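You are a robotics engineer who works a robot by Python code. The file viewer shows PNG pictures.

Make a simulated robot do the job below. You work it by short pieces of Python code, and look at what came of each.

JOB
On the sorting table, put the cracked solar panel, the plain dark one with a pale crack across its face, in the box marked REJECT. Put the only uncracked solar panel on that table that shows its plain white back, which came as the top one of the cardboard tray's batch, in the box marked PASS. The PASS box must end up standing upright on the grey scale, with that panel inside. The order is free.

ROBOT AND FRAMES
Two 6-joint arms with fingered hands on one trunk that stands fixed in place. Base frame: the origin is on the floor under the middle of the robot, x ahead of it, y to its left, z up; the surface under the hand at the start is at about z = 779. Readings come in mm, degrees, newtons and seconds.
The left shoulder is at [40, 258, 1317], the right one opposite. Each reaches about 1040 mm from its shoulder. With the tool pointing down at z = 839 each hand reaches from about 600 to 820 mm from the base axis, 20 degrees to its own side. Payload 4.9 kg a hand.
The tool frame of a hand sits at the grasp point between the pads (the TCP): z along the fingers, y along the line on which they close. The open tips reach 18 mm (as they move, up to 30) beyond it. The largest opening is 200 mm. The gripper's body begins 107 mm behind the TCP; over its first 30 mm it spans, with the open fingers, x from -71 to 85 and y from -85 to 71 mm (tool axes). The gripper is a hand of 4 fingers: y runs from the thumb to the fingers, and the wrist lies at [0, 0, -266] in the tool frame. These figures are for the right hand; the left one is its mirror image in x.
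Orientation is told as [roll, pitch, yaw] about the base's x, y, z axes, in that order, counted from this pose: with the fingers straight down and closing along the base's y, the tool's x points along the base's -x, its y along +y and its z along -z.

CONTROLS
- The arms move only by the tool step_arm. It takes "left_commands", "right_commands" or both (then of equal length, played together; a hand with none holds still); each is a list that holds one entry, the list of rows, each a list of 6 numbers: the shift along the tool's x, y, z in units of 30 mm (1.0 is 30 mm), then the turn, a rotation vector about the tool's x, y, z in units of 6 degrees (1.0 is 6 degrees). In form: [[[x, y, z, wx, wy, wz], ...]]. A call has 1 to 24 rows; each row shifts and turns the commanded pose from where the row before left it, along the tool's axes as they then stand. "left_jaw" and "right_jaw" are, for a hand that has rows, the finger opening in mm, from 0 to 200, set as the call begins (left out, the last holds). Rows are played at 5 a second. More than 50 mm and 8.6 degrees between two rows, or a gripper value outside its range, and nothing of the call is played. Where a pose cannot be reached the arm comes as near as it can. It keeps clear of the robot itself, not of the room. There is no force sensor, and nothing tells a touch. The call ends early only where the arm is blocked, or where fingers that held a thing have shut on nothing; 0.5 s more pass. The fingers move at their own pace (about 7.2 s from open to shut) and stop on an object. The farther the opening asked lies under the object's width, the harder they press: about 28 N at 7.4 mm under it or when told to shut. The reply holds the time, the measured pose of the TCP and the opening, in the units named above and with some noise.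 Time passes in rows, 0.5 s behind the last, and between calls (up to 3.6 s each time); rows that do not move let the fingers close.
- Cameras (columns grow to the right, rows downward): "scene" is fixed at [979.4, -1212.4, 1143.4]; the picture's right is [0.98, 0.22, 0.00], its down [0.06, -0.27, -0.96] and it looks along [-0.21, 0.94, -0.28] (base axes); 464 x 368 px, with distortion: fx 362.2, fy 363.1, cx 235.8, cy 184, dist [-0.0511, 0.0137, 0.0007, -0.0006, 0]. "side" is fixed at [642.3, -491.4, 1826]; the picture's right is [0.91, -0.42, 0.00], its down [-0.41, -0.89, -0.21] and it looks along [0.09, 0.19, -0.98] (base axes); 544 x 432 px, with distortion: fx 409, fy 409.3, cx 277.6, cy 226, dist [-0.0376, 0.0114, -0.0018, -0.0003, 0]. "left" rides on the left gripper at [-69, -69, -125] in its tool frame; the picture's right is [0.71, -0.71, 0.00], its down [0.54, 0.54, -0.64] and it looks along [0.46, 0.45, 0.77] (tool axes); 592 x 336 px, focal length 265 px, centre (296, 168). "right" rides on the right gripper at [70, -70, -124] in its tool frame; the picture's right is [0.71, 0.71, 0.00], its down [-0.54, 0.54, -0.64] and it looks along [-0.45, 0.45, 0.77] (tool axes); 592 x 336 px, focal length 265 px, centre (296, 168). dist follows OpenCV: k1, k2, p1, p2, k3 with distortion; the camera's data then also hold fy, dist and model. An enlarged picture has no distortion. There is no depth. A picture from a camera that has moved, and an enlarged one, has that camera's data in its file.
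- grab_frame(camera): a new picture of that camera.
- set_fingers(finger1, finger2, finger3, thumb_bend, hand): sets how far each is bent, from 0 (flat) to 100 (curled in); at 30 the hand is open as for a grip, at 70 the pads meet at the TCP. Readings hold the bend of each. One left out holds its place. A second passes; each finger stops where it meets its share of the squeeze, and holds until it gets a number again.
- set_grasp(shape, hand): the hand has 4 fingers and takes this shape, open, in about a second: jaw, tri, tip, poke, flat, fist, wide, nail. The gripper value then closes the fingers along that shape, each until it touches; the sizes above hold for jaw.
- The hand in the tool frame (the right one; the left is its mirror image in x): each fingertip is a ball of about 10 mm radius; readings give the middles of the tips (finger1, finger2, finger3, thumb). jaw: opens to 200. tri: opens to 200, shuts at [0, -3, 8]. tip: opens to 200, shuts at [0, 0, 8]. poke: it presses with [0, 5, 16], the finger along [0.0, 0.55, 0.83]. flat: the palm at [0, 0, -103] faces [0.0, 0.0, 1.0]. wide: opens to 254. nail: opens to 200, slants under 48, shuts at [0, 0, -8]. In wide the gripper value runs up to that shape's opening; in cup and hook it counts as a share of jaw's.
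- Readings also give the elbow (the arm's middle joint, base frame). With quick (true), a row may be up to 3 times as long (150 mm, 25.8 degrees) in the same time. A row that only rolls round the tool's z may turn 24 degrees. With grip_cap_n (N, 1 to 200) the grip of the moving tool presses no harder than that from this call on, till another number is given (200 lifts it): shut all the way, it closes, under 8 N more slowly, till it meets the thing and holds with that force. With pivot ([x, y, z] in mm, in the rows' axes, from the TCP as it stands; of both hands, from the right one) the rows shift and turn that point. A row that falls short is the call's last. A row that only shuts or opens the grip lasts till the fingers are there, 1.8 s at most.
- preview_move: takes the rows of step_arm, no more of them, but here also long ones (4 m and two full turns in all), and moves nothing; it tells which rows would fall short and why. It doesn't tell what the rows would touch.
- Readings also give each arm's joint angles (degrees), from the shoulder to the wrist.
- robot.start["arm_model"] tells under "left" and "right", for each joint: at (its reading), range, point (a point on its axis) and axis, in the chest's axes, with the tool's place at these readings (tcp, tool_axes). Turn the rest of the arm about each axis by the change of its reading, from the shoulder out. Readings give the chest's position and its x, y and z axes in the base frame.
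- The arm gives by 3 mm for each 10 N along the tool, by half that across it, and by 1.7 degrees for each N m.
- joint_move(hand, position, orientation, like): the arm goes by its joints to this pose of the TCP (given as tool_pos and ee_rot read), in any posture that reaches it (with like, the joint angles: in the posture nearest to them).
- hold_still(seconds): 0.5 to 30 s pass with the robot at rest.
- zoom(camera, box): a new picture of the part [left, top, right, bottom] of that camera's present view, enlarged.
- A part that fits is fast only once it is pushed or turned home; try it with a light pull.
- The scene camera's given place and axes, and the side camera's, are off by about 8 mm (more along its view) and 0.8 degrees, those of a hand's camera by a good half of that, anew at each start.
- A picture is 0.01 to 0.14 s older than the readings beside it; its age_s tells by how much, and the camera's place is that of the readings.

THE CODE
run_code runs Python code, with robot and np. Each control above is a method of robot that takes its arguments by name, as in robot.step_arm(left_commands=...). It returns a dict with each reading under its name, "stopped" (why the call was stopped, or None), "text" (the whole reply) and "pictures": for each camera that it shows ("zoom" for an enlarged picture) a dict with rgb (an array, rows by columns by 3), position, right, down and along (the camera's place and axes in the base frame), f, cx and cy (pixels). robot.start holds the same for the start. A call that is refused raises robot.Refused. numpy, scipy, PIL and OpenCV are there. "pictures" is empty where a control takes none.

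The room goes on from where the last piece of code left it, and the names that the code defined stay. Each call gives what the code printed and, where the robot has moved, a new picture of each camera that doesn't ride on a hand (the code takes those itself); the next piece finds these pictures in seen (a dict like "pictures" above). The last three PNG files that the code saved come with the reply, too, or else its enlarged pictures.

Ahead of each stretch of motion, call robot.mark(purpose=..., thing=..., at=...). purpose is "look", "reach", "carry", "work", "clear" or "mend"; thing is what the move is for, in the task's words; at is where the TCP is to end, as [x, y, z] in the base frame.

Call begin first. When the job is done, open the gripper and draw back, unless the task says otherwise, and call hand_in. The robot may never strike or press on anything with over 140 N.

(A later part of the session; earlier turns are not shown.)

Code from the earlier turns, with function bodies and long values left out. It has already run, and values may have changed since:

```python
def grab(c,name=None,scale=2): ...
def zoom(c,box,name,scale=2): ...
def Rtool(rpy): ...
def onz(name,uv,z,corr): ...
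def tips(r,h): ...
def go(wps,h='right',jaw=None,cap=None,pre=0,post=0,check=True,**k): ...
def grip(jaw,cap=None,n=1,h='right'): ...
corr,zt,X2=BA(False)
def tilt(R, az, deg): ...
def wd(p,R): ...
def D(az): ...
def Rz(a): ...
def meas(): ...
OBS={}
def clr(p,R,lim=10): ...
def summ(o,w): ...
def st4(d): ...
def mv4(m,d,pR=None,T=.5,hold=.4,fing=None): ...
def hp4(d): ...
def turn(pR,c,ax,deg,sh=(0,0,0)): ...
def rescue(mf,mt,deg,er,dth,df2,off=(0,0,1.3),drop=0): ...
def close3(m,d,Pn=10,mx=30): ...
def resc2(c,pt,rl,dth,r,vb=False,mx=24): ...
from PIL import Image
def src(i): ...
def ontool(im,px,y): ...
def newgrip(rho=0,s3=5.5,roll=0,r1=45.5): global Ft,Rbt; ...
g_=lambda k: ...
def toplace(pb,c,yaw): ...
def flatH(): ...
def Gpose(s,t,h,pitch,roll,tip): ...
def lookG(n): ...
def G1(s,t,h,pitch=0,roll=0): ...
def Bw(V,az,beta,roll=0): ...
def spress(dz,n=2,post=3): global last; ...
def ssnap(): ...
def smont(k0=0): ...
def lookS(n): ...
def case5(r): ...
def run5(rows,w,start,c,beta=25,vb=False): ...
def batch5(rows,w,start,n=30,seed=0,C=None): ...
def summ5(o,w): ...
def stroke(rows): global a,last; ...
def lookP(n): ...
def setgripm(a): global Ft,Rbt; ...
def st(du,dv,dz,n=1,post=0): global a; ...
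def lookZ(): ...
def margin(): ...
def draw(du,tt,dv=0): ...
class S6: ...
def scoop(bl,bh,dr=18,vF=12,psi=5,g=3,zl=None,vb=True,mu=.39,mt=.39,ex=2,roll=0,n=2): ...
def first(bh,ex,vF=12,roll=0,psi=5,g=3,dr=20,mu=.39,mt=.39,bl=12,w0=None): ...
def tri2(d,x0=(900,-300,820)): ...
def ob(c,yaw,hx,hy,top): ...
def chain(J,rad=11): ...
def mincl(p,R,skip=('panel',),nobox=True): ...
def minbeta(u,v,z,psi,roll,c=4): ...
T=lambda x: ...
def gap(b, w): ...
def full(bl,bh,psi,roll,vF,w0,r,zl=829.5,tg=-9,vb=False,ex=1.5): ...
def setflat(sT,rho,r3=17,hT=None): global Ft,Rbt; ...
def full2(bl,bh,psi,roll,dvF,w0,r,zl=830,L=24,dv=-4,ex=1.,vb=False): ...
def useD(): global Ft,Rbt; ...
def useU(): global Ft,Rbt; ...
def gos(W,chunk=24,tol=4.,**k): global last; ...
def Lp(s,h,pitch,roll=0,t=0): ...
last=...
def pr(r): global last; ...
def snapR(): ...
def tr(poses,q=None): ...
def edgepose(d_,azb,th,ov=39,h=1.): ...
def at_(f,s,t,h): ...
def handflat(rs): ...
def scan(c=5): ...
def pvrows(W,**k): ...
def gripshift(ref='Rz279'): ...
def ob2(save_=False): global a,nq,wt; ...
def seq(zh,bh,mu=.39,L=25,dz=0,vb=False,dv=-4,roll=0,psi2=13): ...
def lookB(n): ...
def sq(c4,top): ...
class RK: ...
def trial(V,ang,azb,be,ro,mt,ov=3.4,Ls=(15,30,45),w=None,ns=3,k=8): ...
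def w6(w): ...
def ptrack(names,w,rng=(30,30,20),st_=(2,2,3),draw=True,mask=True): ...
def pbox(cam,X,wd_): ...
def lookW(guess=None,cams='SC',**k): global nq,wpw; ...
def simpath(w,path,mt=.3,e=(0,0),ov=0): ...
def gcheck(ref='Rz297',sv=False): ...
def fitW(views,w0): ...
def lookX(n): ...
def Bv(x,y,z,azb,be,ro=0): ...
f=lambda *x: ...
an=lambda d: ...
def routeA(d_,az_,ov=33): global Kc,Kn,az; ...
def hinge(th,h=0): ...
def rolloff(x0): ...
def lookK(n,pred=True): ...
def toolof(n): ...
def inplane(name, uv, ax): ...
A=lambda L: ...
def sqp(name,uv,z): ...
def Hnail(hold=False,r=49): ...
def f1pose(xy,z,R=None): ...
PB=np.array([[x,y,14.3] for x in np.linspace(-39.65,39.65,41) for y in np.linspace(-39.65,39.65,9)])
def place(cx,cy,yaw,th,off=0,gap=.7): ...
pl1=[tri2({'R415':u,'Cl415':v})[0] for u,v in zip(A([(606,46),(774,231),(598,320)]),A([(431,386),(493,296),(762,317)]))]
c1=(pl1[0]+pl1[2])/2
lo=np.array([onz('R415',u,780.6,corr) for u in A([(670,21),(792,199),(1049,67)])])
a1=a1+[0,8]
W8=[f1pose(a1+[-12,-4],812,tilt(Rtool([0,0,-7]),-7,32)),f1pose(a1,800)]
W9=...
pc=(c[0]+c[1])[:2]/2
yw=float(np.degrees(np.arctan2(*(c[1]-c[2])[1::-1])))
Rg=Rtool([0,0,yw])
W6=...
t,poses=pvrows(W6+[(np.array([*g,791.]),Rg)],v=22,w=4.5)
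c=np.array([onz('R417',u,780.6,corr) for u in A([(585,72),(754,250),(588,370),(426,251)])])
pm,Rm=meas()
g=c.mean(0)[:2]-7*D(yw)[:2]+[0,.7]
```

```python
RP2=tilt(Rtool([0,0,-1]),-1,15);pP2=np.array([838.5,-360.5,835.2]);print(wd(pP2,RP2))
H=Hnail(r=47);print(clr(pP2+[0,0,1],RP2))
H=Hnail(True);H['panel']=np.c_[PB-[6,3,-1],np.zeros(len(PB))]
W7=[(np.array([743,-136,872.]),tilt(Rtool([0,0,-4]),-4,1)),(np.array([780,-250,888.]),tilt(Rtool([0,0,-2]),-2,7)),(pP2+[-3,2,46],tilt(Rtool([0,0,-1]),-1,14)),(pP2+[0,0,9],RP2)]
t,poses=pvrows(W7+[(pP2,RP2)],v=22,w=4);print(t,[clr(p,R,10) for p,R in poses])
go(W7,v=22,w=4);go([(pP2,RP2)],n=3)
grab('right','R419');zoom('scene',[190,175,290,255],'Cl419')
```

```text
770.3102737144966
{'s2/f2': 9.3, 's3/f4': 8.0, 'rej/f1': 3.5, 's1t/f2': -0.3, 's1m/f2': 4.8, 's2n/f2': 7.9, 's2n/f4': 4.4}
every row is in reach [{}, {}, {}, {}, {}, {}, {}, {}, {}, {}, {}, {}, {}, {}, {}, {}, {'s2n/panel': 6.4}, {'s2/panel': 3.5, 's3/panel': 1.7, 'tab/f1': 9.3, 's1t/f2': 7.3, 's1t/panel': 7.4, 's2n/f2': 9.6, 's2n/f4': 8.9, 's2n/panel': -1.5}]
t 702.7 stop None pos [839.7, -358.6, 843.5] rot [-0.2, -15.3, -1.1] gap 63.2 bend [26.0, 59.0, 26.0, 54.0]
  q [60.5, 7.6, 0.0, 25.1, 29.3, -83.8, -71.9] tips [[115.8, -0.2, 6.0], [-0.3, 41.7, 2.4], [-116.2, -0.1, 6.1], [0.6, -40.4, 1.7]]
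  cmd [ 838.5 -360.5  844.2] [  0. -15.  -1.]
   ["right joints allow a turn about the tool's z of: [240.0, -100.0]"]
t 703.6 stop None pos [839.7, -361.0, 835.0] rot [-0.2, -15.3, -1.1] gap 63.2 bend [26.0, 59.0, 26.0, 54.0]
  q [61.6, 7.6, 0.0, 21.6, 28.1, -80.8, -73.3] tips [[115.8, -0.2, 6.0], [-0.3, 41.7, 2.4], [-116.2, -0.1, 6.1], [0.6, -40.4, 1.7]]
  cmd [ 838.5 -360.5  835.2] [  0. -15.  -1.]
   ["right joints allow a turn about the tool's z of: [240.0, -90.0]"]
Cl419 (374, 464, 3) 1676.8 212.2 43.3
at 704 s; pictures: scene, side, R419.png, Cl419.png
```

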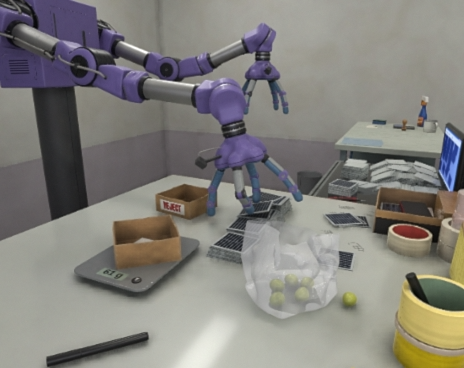

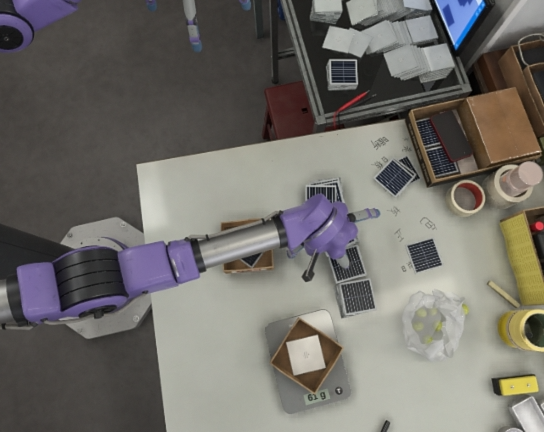

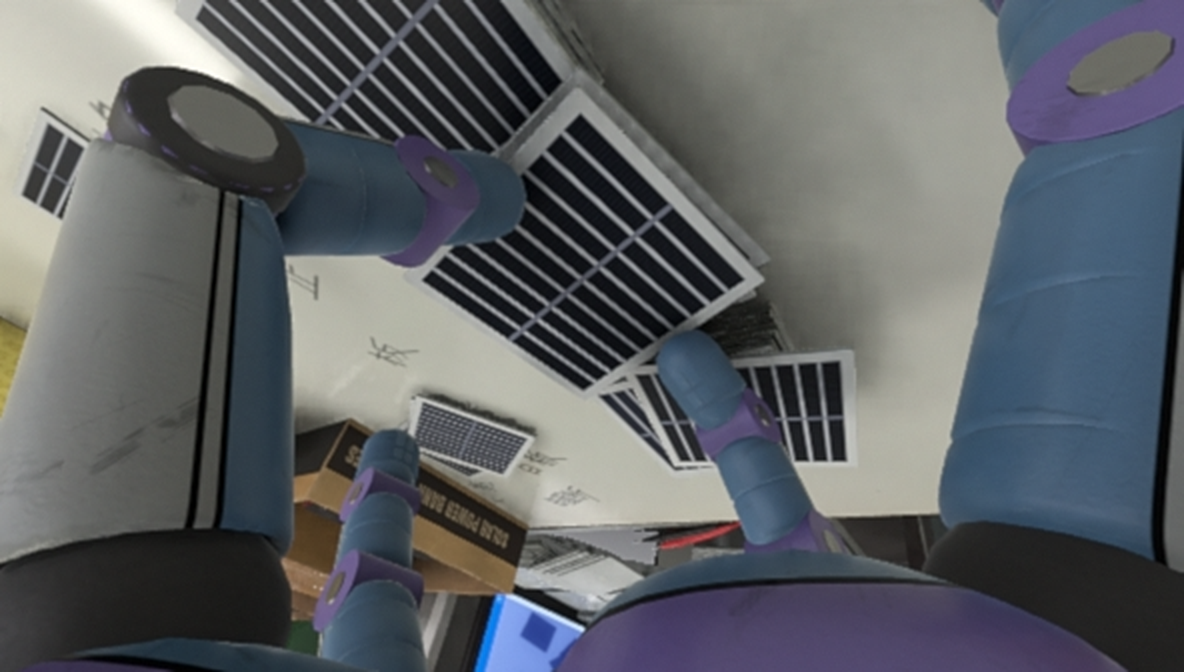

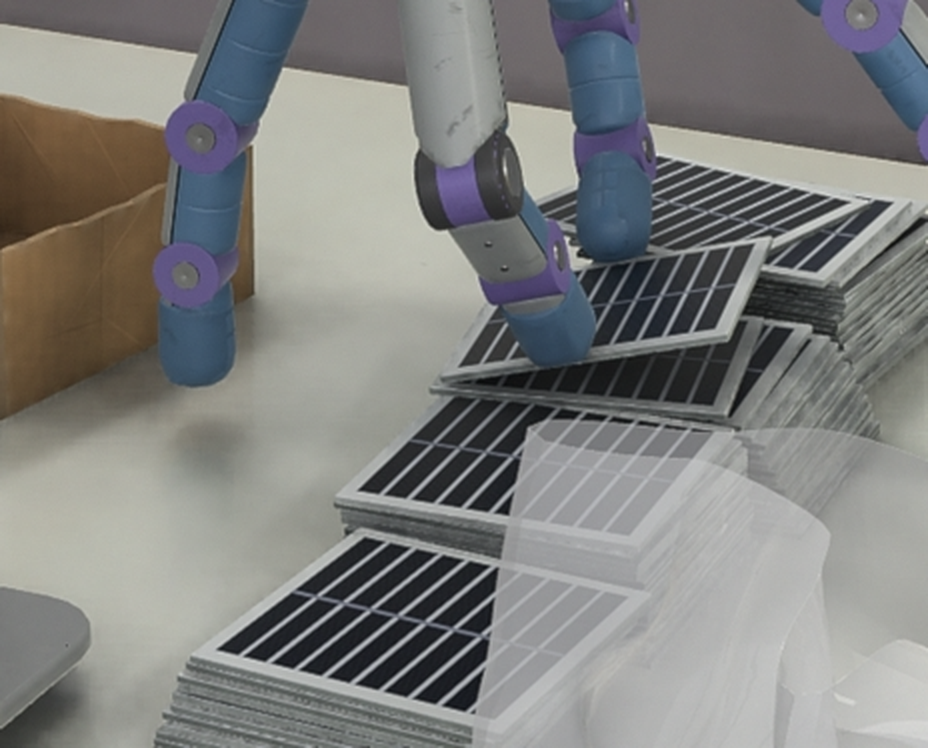

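```python
W10=[(pP2+[0,-2,30],tilt(Rtool([0,0,-1]),-1,15)),(np.array([815,-365,925.]),tilt(Rtool([0,0,-3]),-3,10)),(np.array([755,-330,1010.]),Rtool([0,0,-8]))]
H=Hnail(r=55);t,poses=pvrows(W10,v=25,w=4);print(t,[clr(p,R,10) for p,R in poses]);Q,e=tr(poses);print(Q[-1],np.abs(np.diff(Q,axis=0)).max(0))
robot.mark(purpose='clear',thing='solar panel put back on its stack',at=[755.,-330.,1010.])
grip(72,n=2)
go(W10[:1],n=3)
go(W10[1:],v=25,w=4,jaw=140)
zoom('side',[205,165,385,309],'Sf1');zoom('side',[250,300,380,414],'Sf2');zoom('scene',[70,160,310,320],'Cf1')
```

```text
every row is in reach [{'rej/f1': 3.7, 's1t/f2': 3.3, 's1m/f2': 6.7}, {'rej/f1': 4.5}, {}, {}, {}, {}, {}, {}, {}, {}, {}]
[  59.3    6.4    0.    52.8   62.8 -146.9  -26.9] [1.2 0.4 0.  4.6 5.  7.8 6.7]
t 704.9 stop None pos [839.6, -360.8, 834.9] rot [-0.2, -15.3, -1.1] gap 72.1 bend [10.0, 56.0, 6.0, 56.0]
  q [61.5, 7.6, 0.0, 21.7, 28.2, -80.9, -73.3] tips [[138.2, 0.3, -7.4], [0.2, 46.2, 9.0], [-138.0, 0.1, -6.7], [-0.4, -45.0, 7.9]]
  cmd [ 838.5 -360.5  835.2] [  0. -15.  -1.]
   ["right joints allow a turn about the tool's z of: [240.0, -90.0]"]
t 706.2 stop None pos [839.5, -362.7, 865.5] rot [-0.2, -15.3, -1.1] gap 72.1 bend [0.0, 56.0, 0.0, 56.0]
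  q [59.4, 8.0, 0.0, 30.1, 31.5, -88.7, -69.9] tips [[143.8, 0.3, -10.1], [0.2, 46.2, 9.0], [-144.4, -0.1, -12.9], [-0.4, -45.0, 7.9]]
  cmd [ 838.5 -362.5  865.2] [  0. -15.  -1.]
   ["right joints allow a turn about the tool's z of: [240.0, -100.0]"]
t 708.6 stop None pos [754.2, -328.4, 1009.8] rot [-0.1, -0.4, -8.1] gap 139.0 bend [0.0, 42.0, 0.0, 42.0]
  q [58.6, 6.4, 0.0, 54.3, 63.3, -147.6, -26.2] tips [[143.8, 0.3, -10.1], [-0.5, 80.4, 8.2], [-146.1, 0.1, -12.7], [-0.6, -80.1, 8.0]]
  cmd [ 755. -330. 1010.] [ 0.  0. -8.]
   ["right joints allow a turn about the tool's z of: [190.0, -140.0]"]
Sf1 (435, 544, 3) 1231.1 219.0 183.8
Sf2 (435, 544, 3) 1533.2 129.9 -278.1
Cf1 (374, 464, 3) 691.1 321.1 78.5
at 709 s; pictures: scene, side, Sf1.png, Sf2.png, Cf1.png
```

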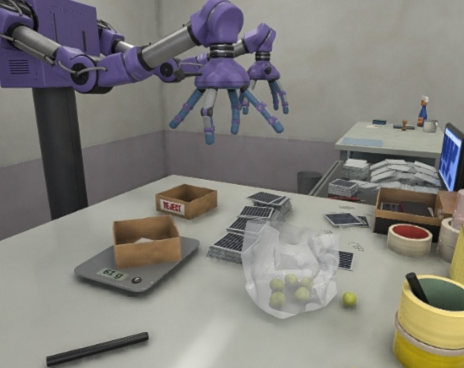

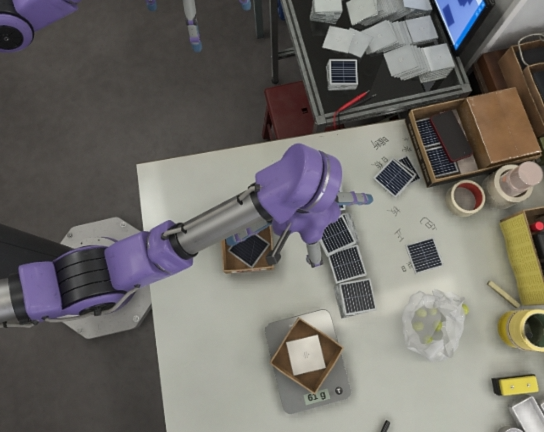

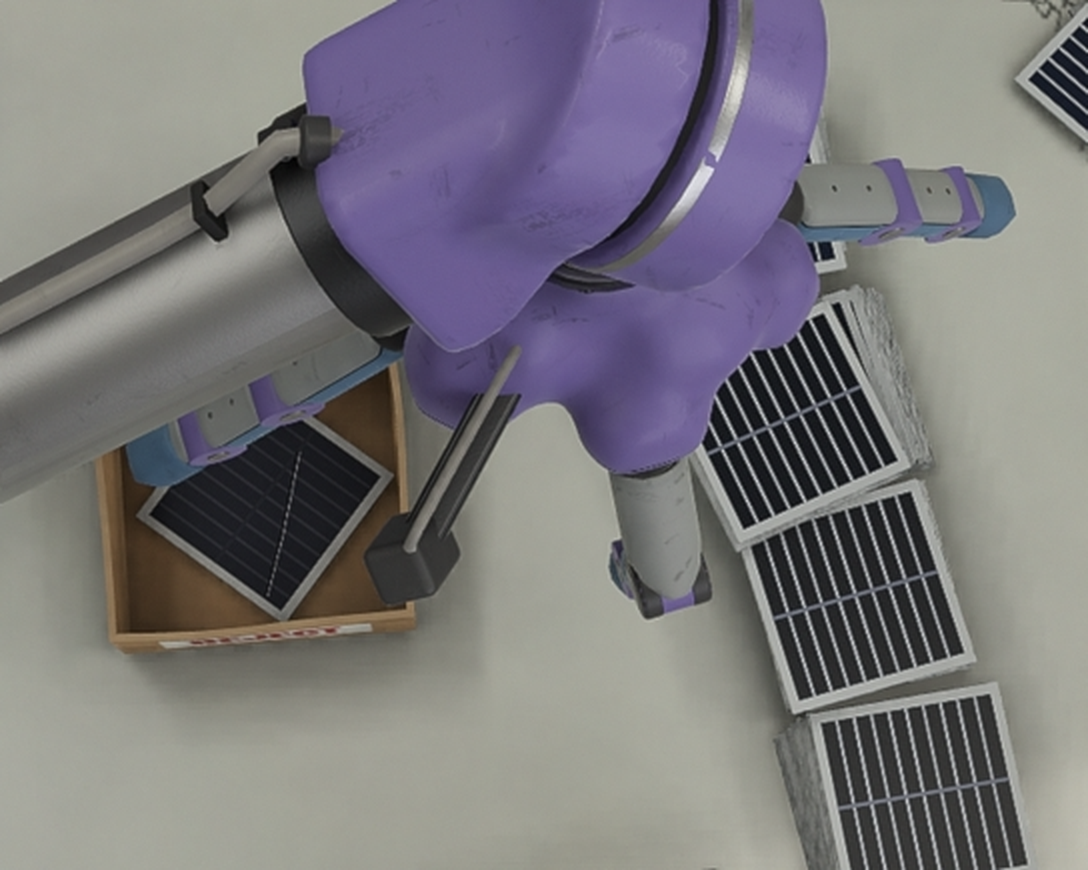

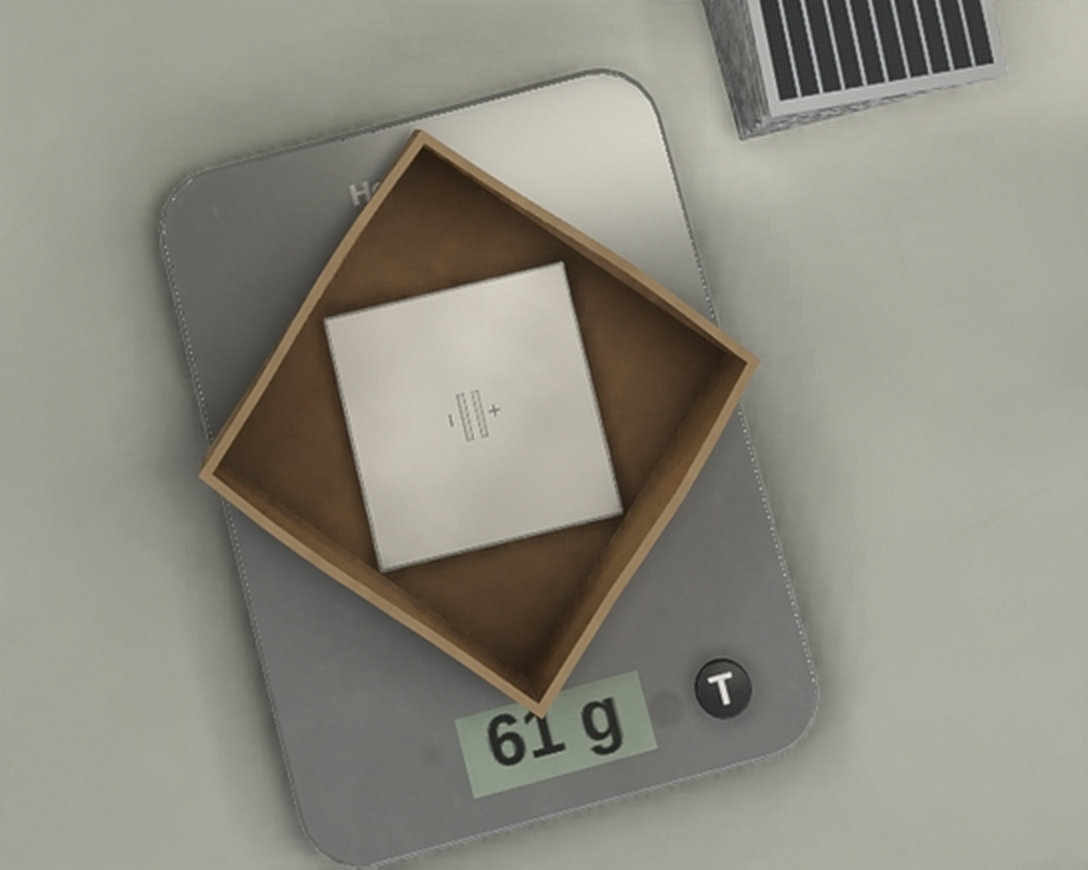

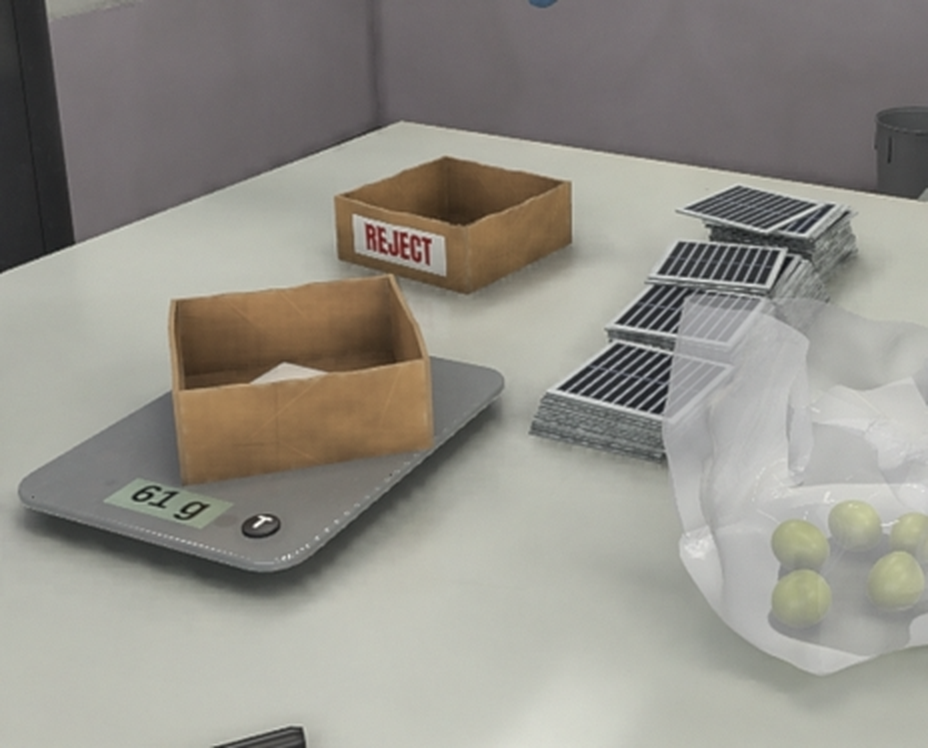

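```python
for c,n in (('side','cmp1'),('scene','cmp2')):
    a=np.asarray(robot.start['pictures'][c]['rgb']);b=np.asarray(grab(c)['rgb'])
    if c=='side': a=a[60:,180:];b=b[60:,180:];im=Image.fromarray(np.hstack([a,b]))
    else: a=a[110:];b=b[110:];im=Image.fromarray(np.vstack([a,b]))
    im.resize((int(im.width*2.5),int(im.height*2.5)),Image.LANCZOS).save(n+'.png')
grab('right','R420')
```

```text
at 709 s; pictures: cmp1.png, cmp2.png, R420.png
```

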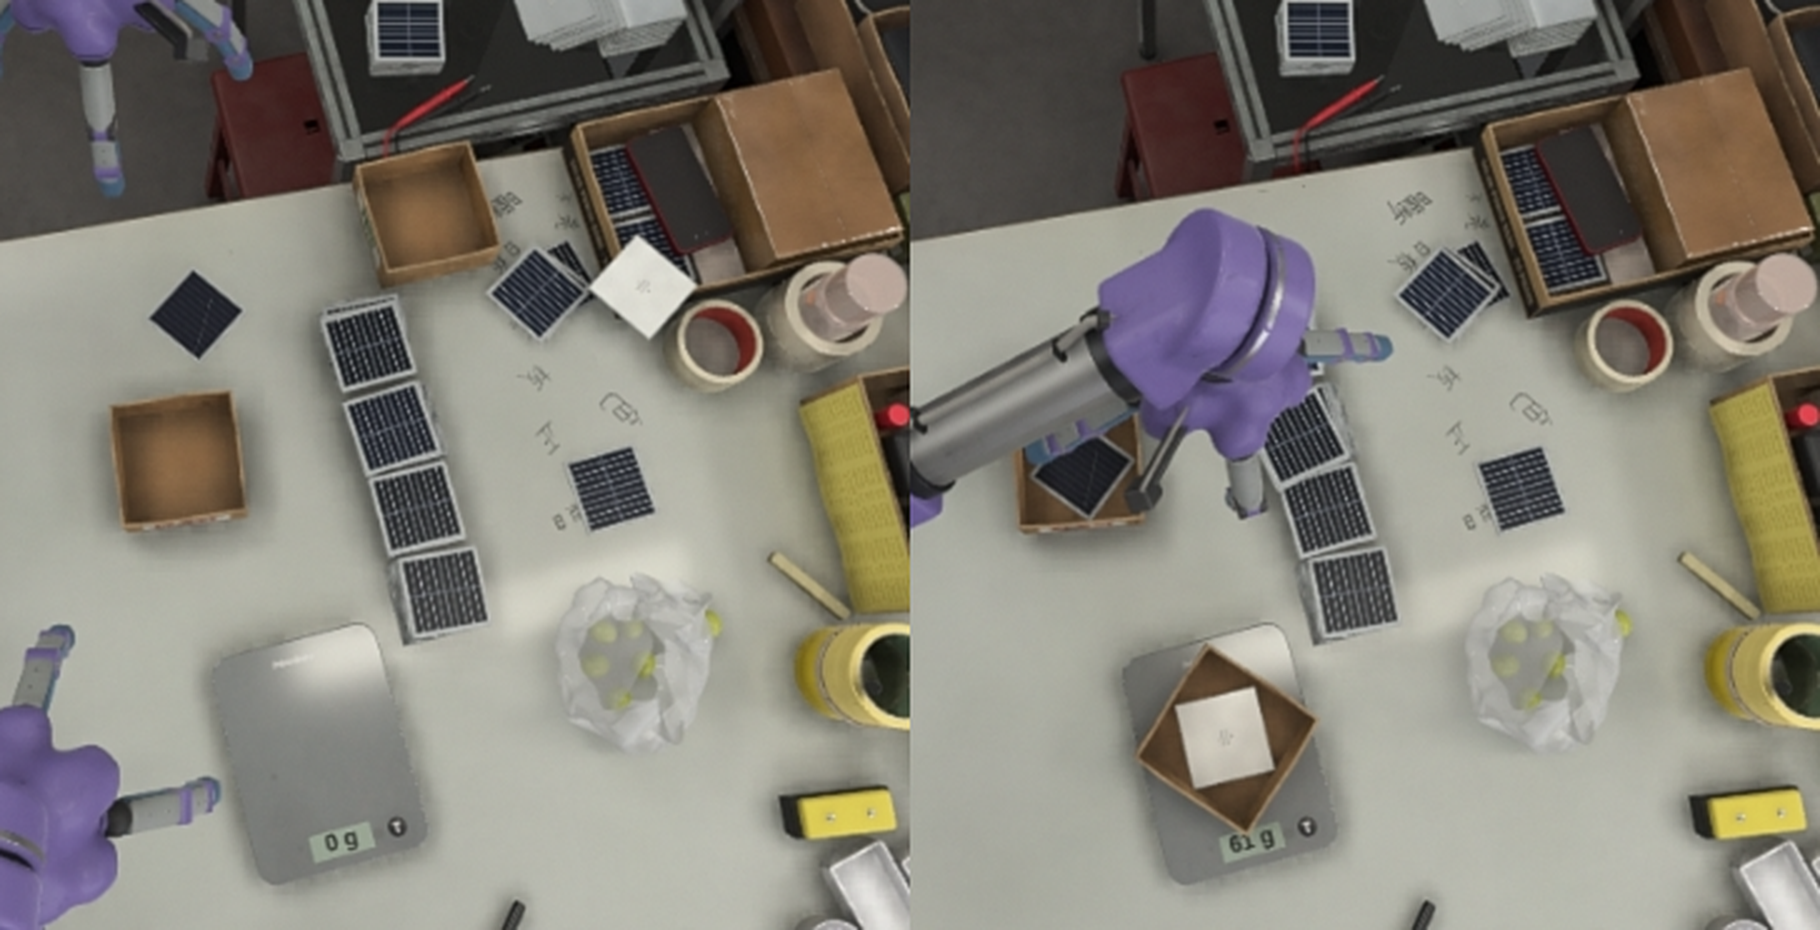

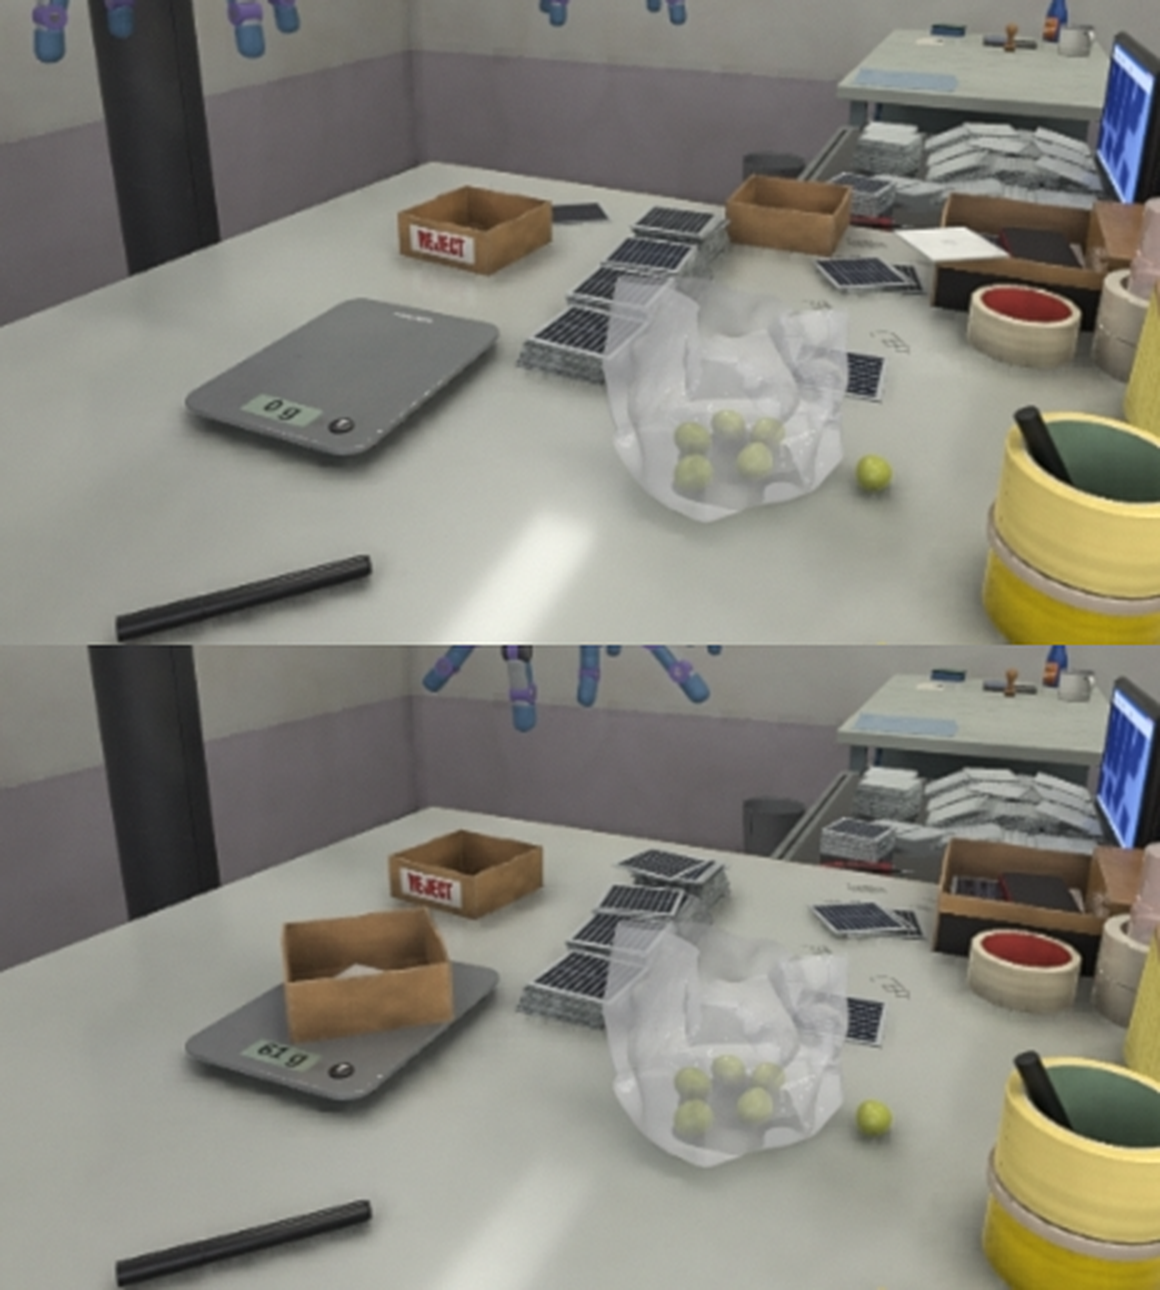

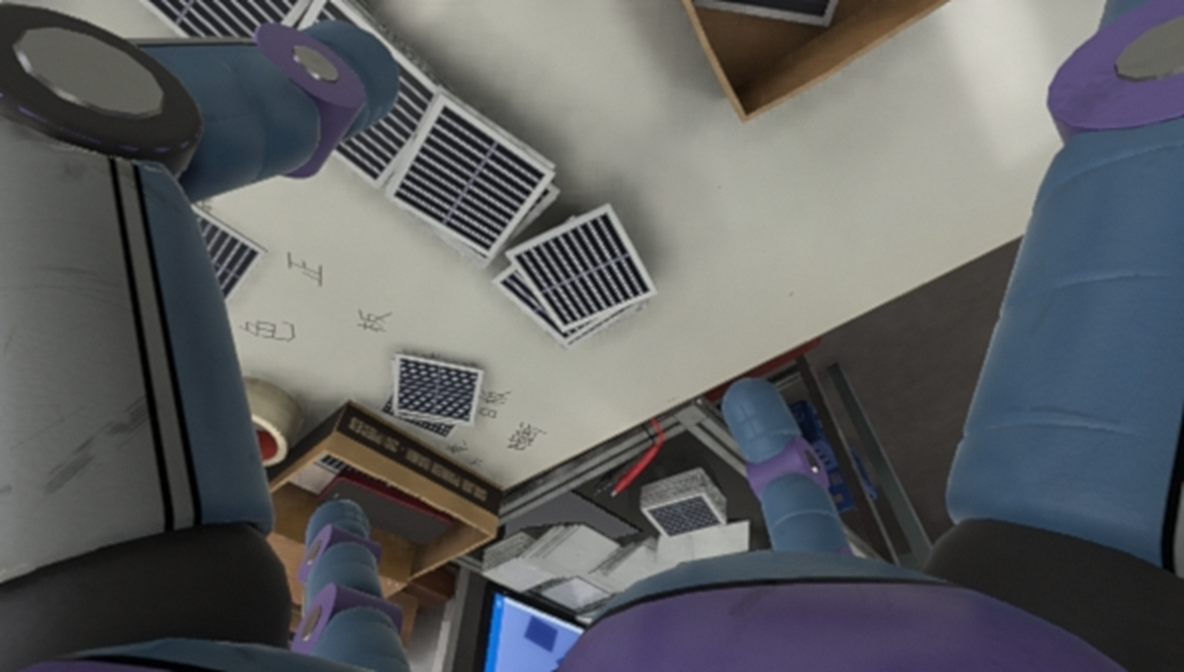

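Request:
hand_in()

```text
Handed in.
```

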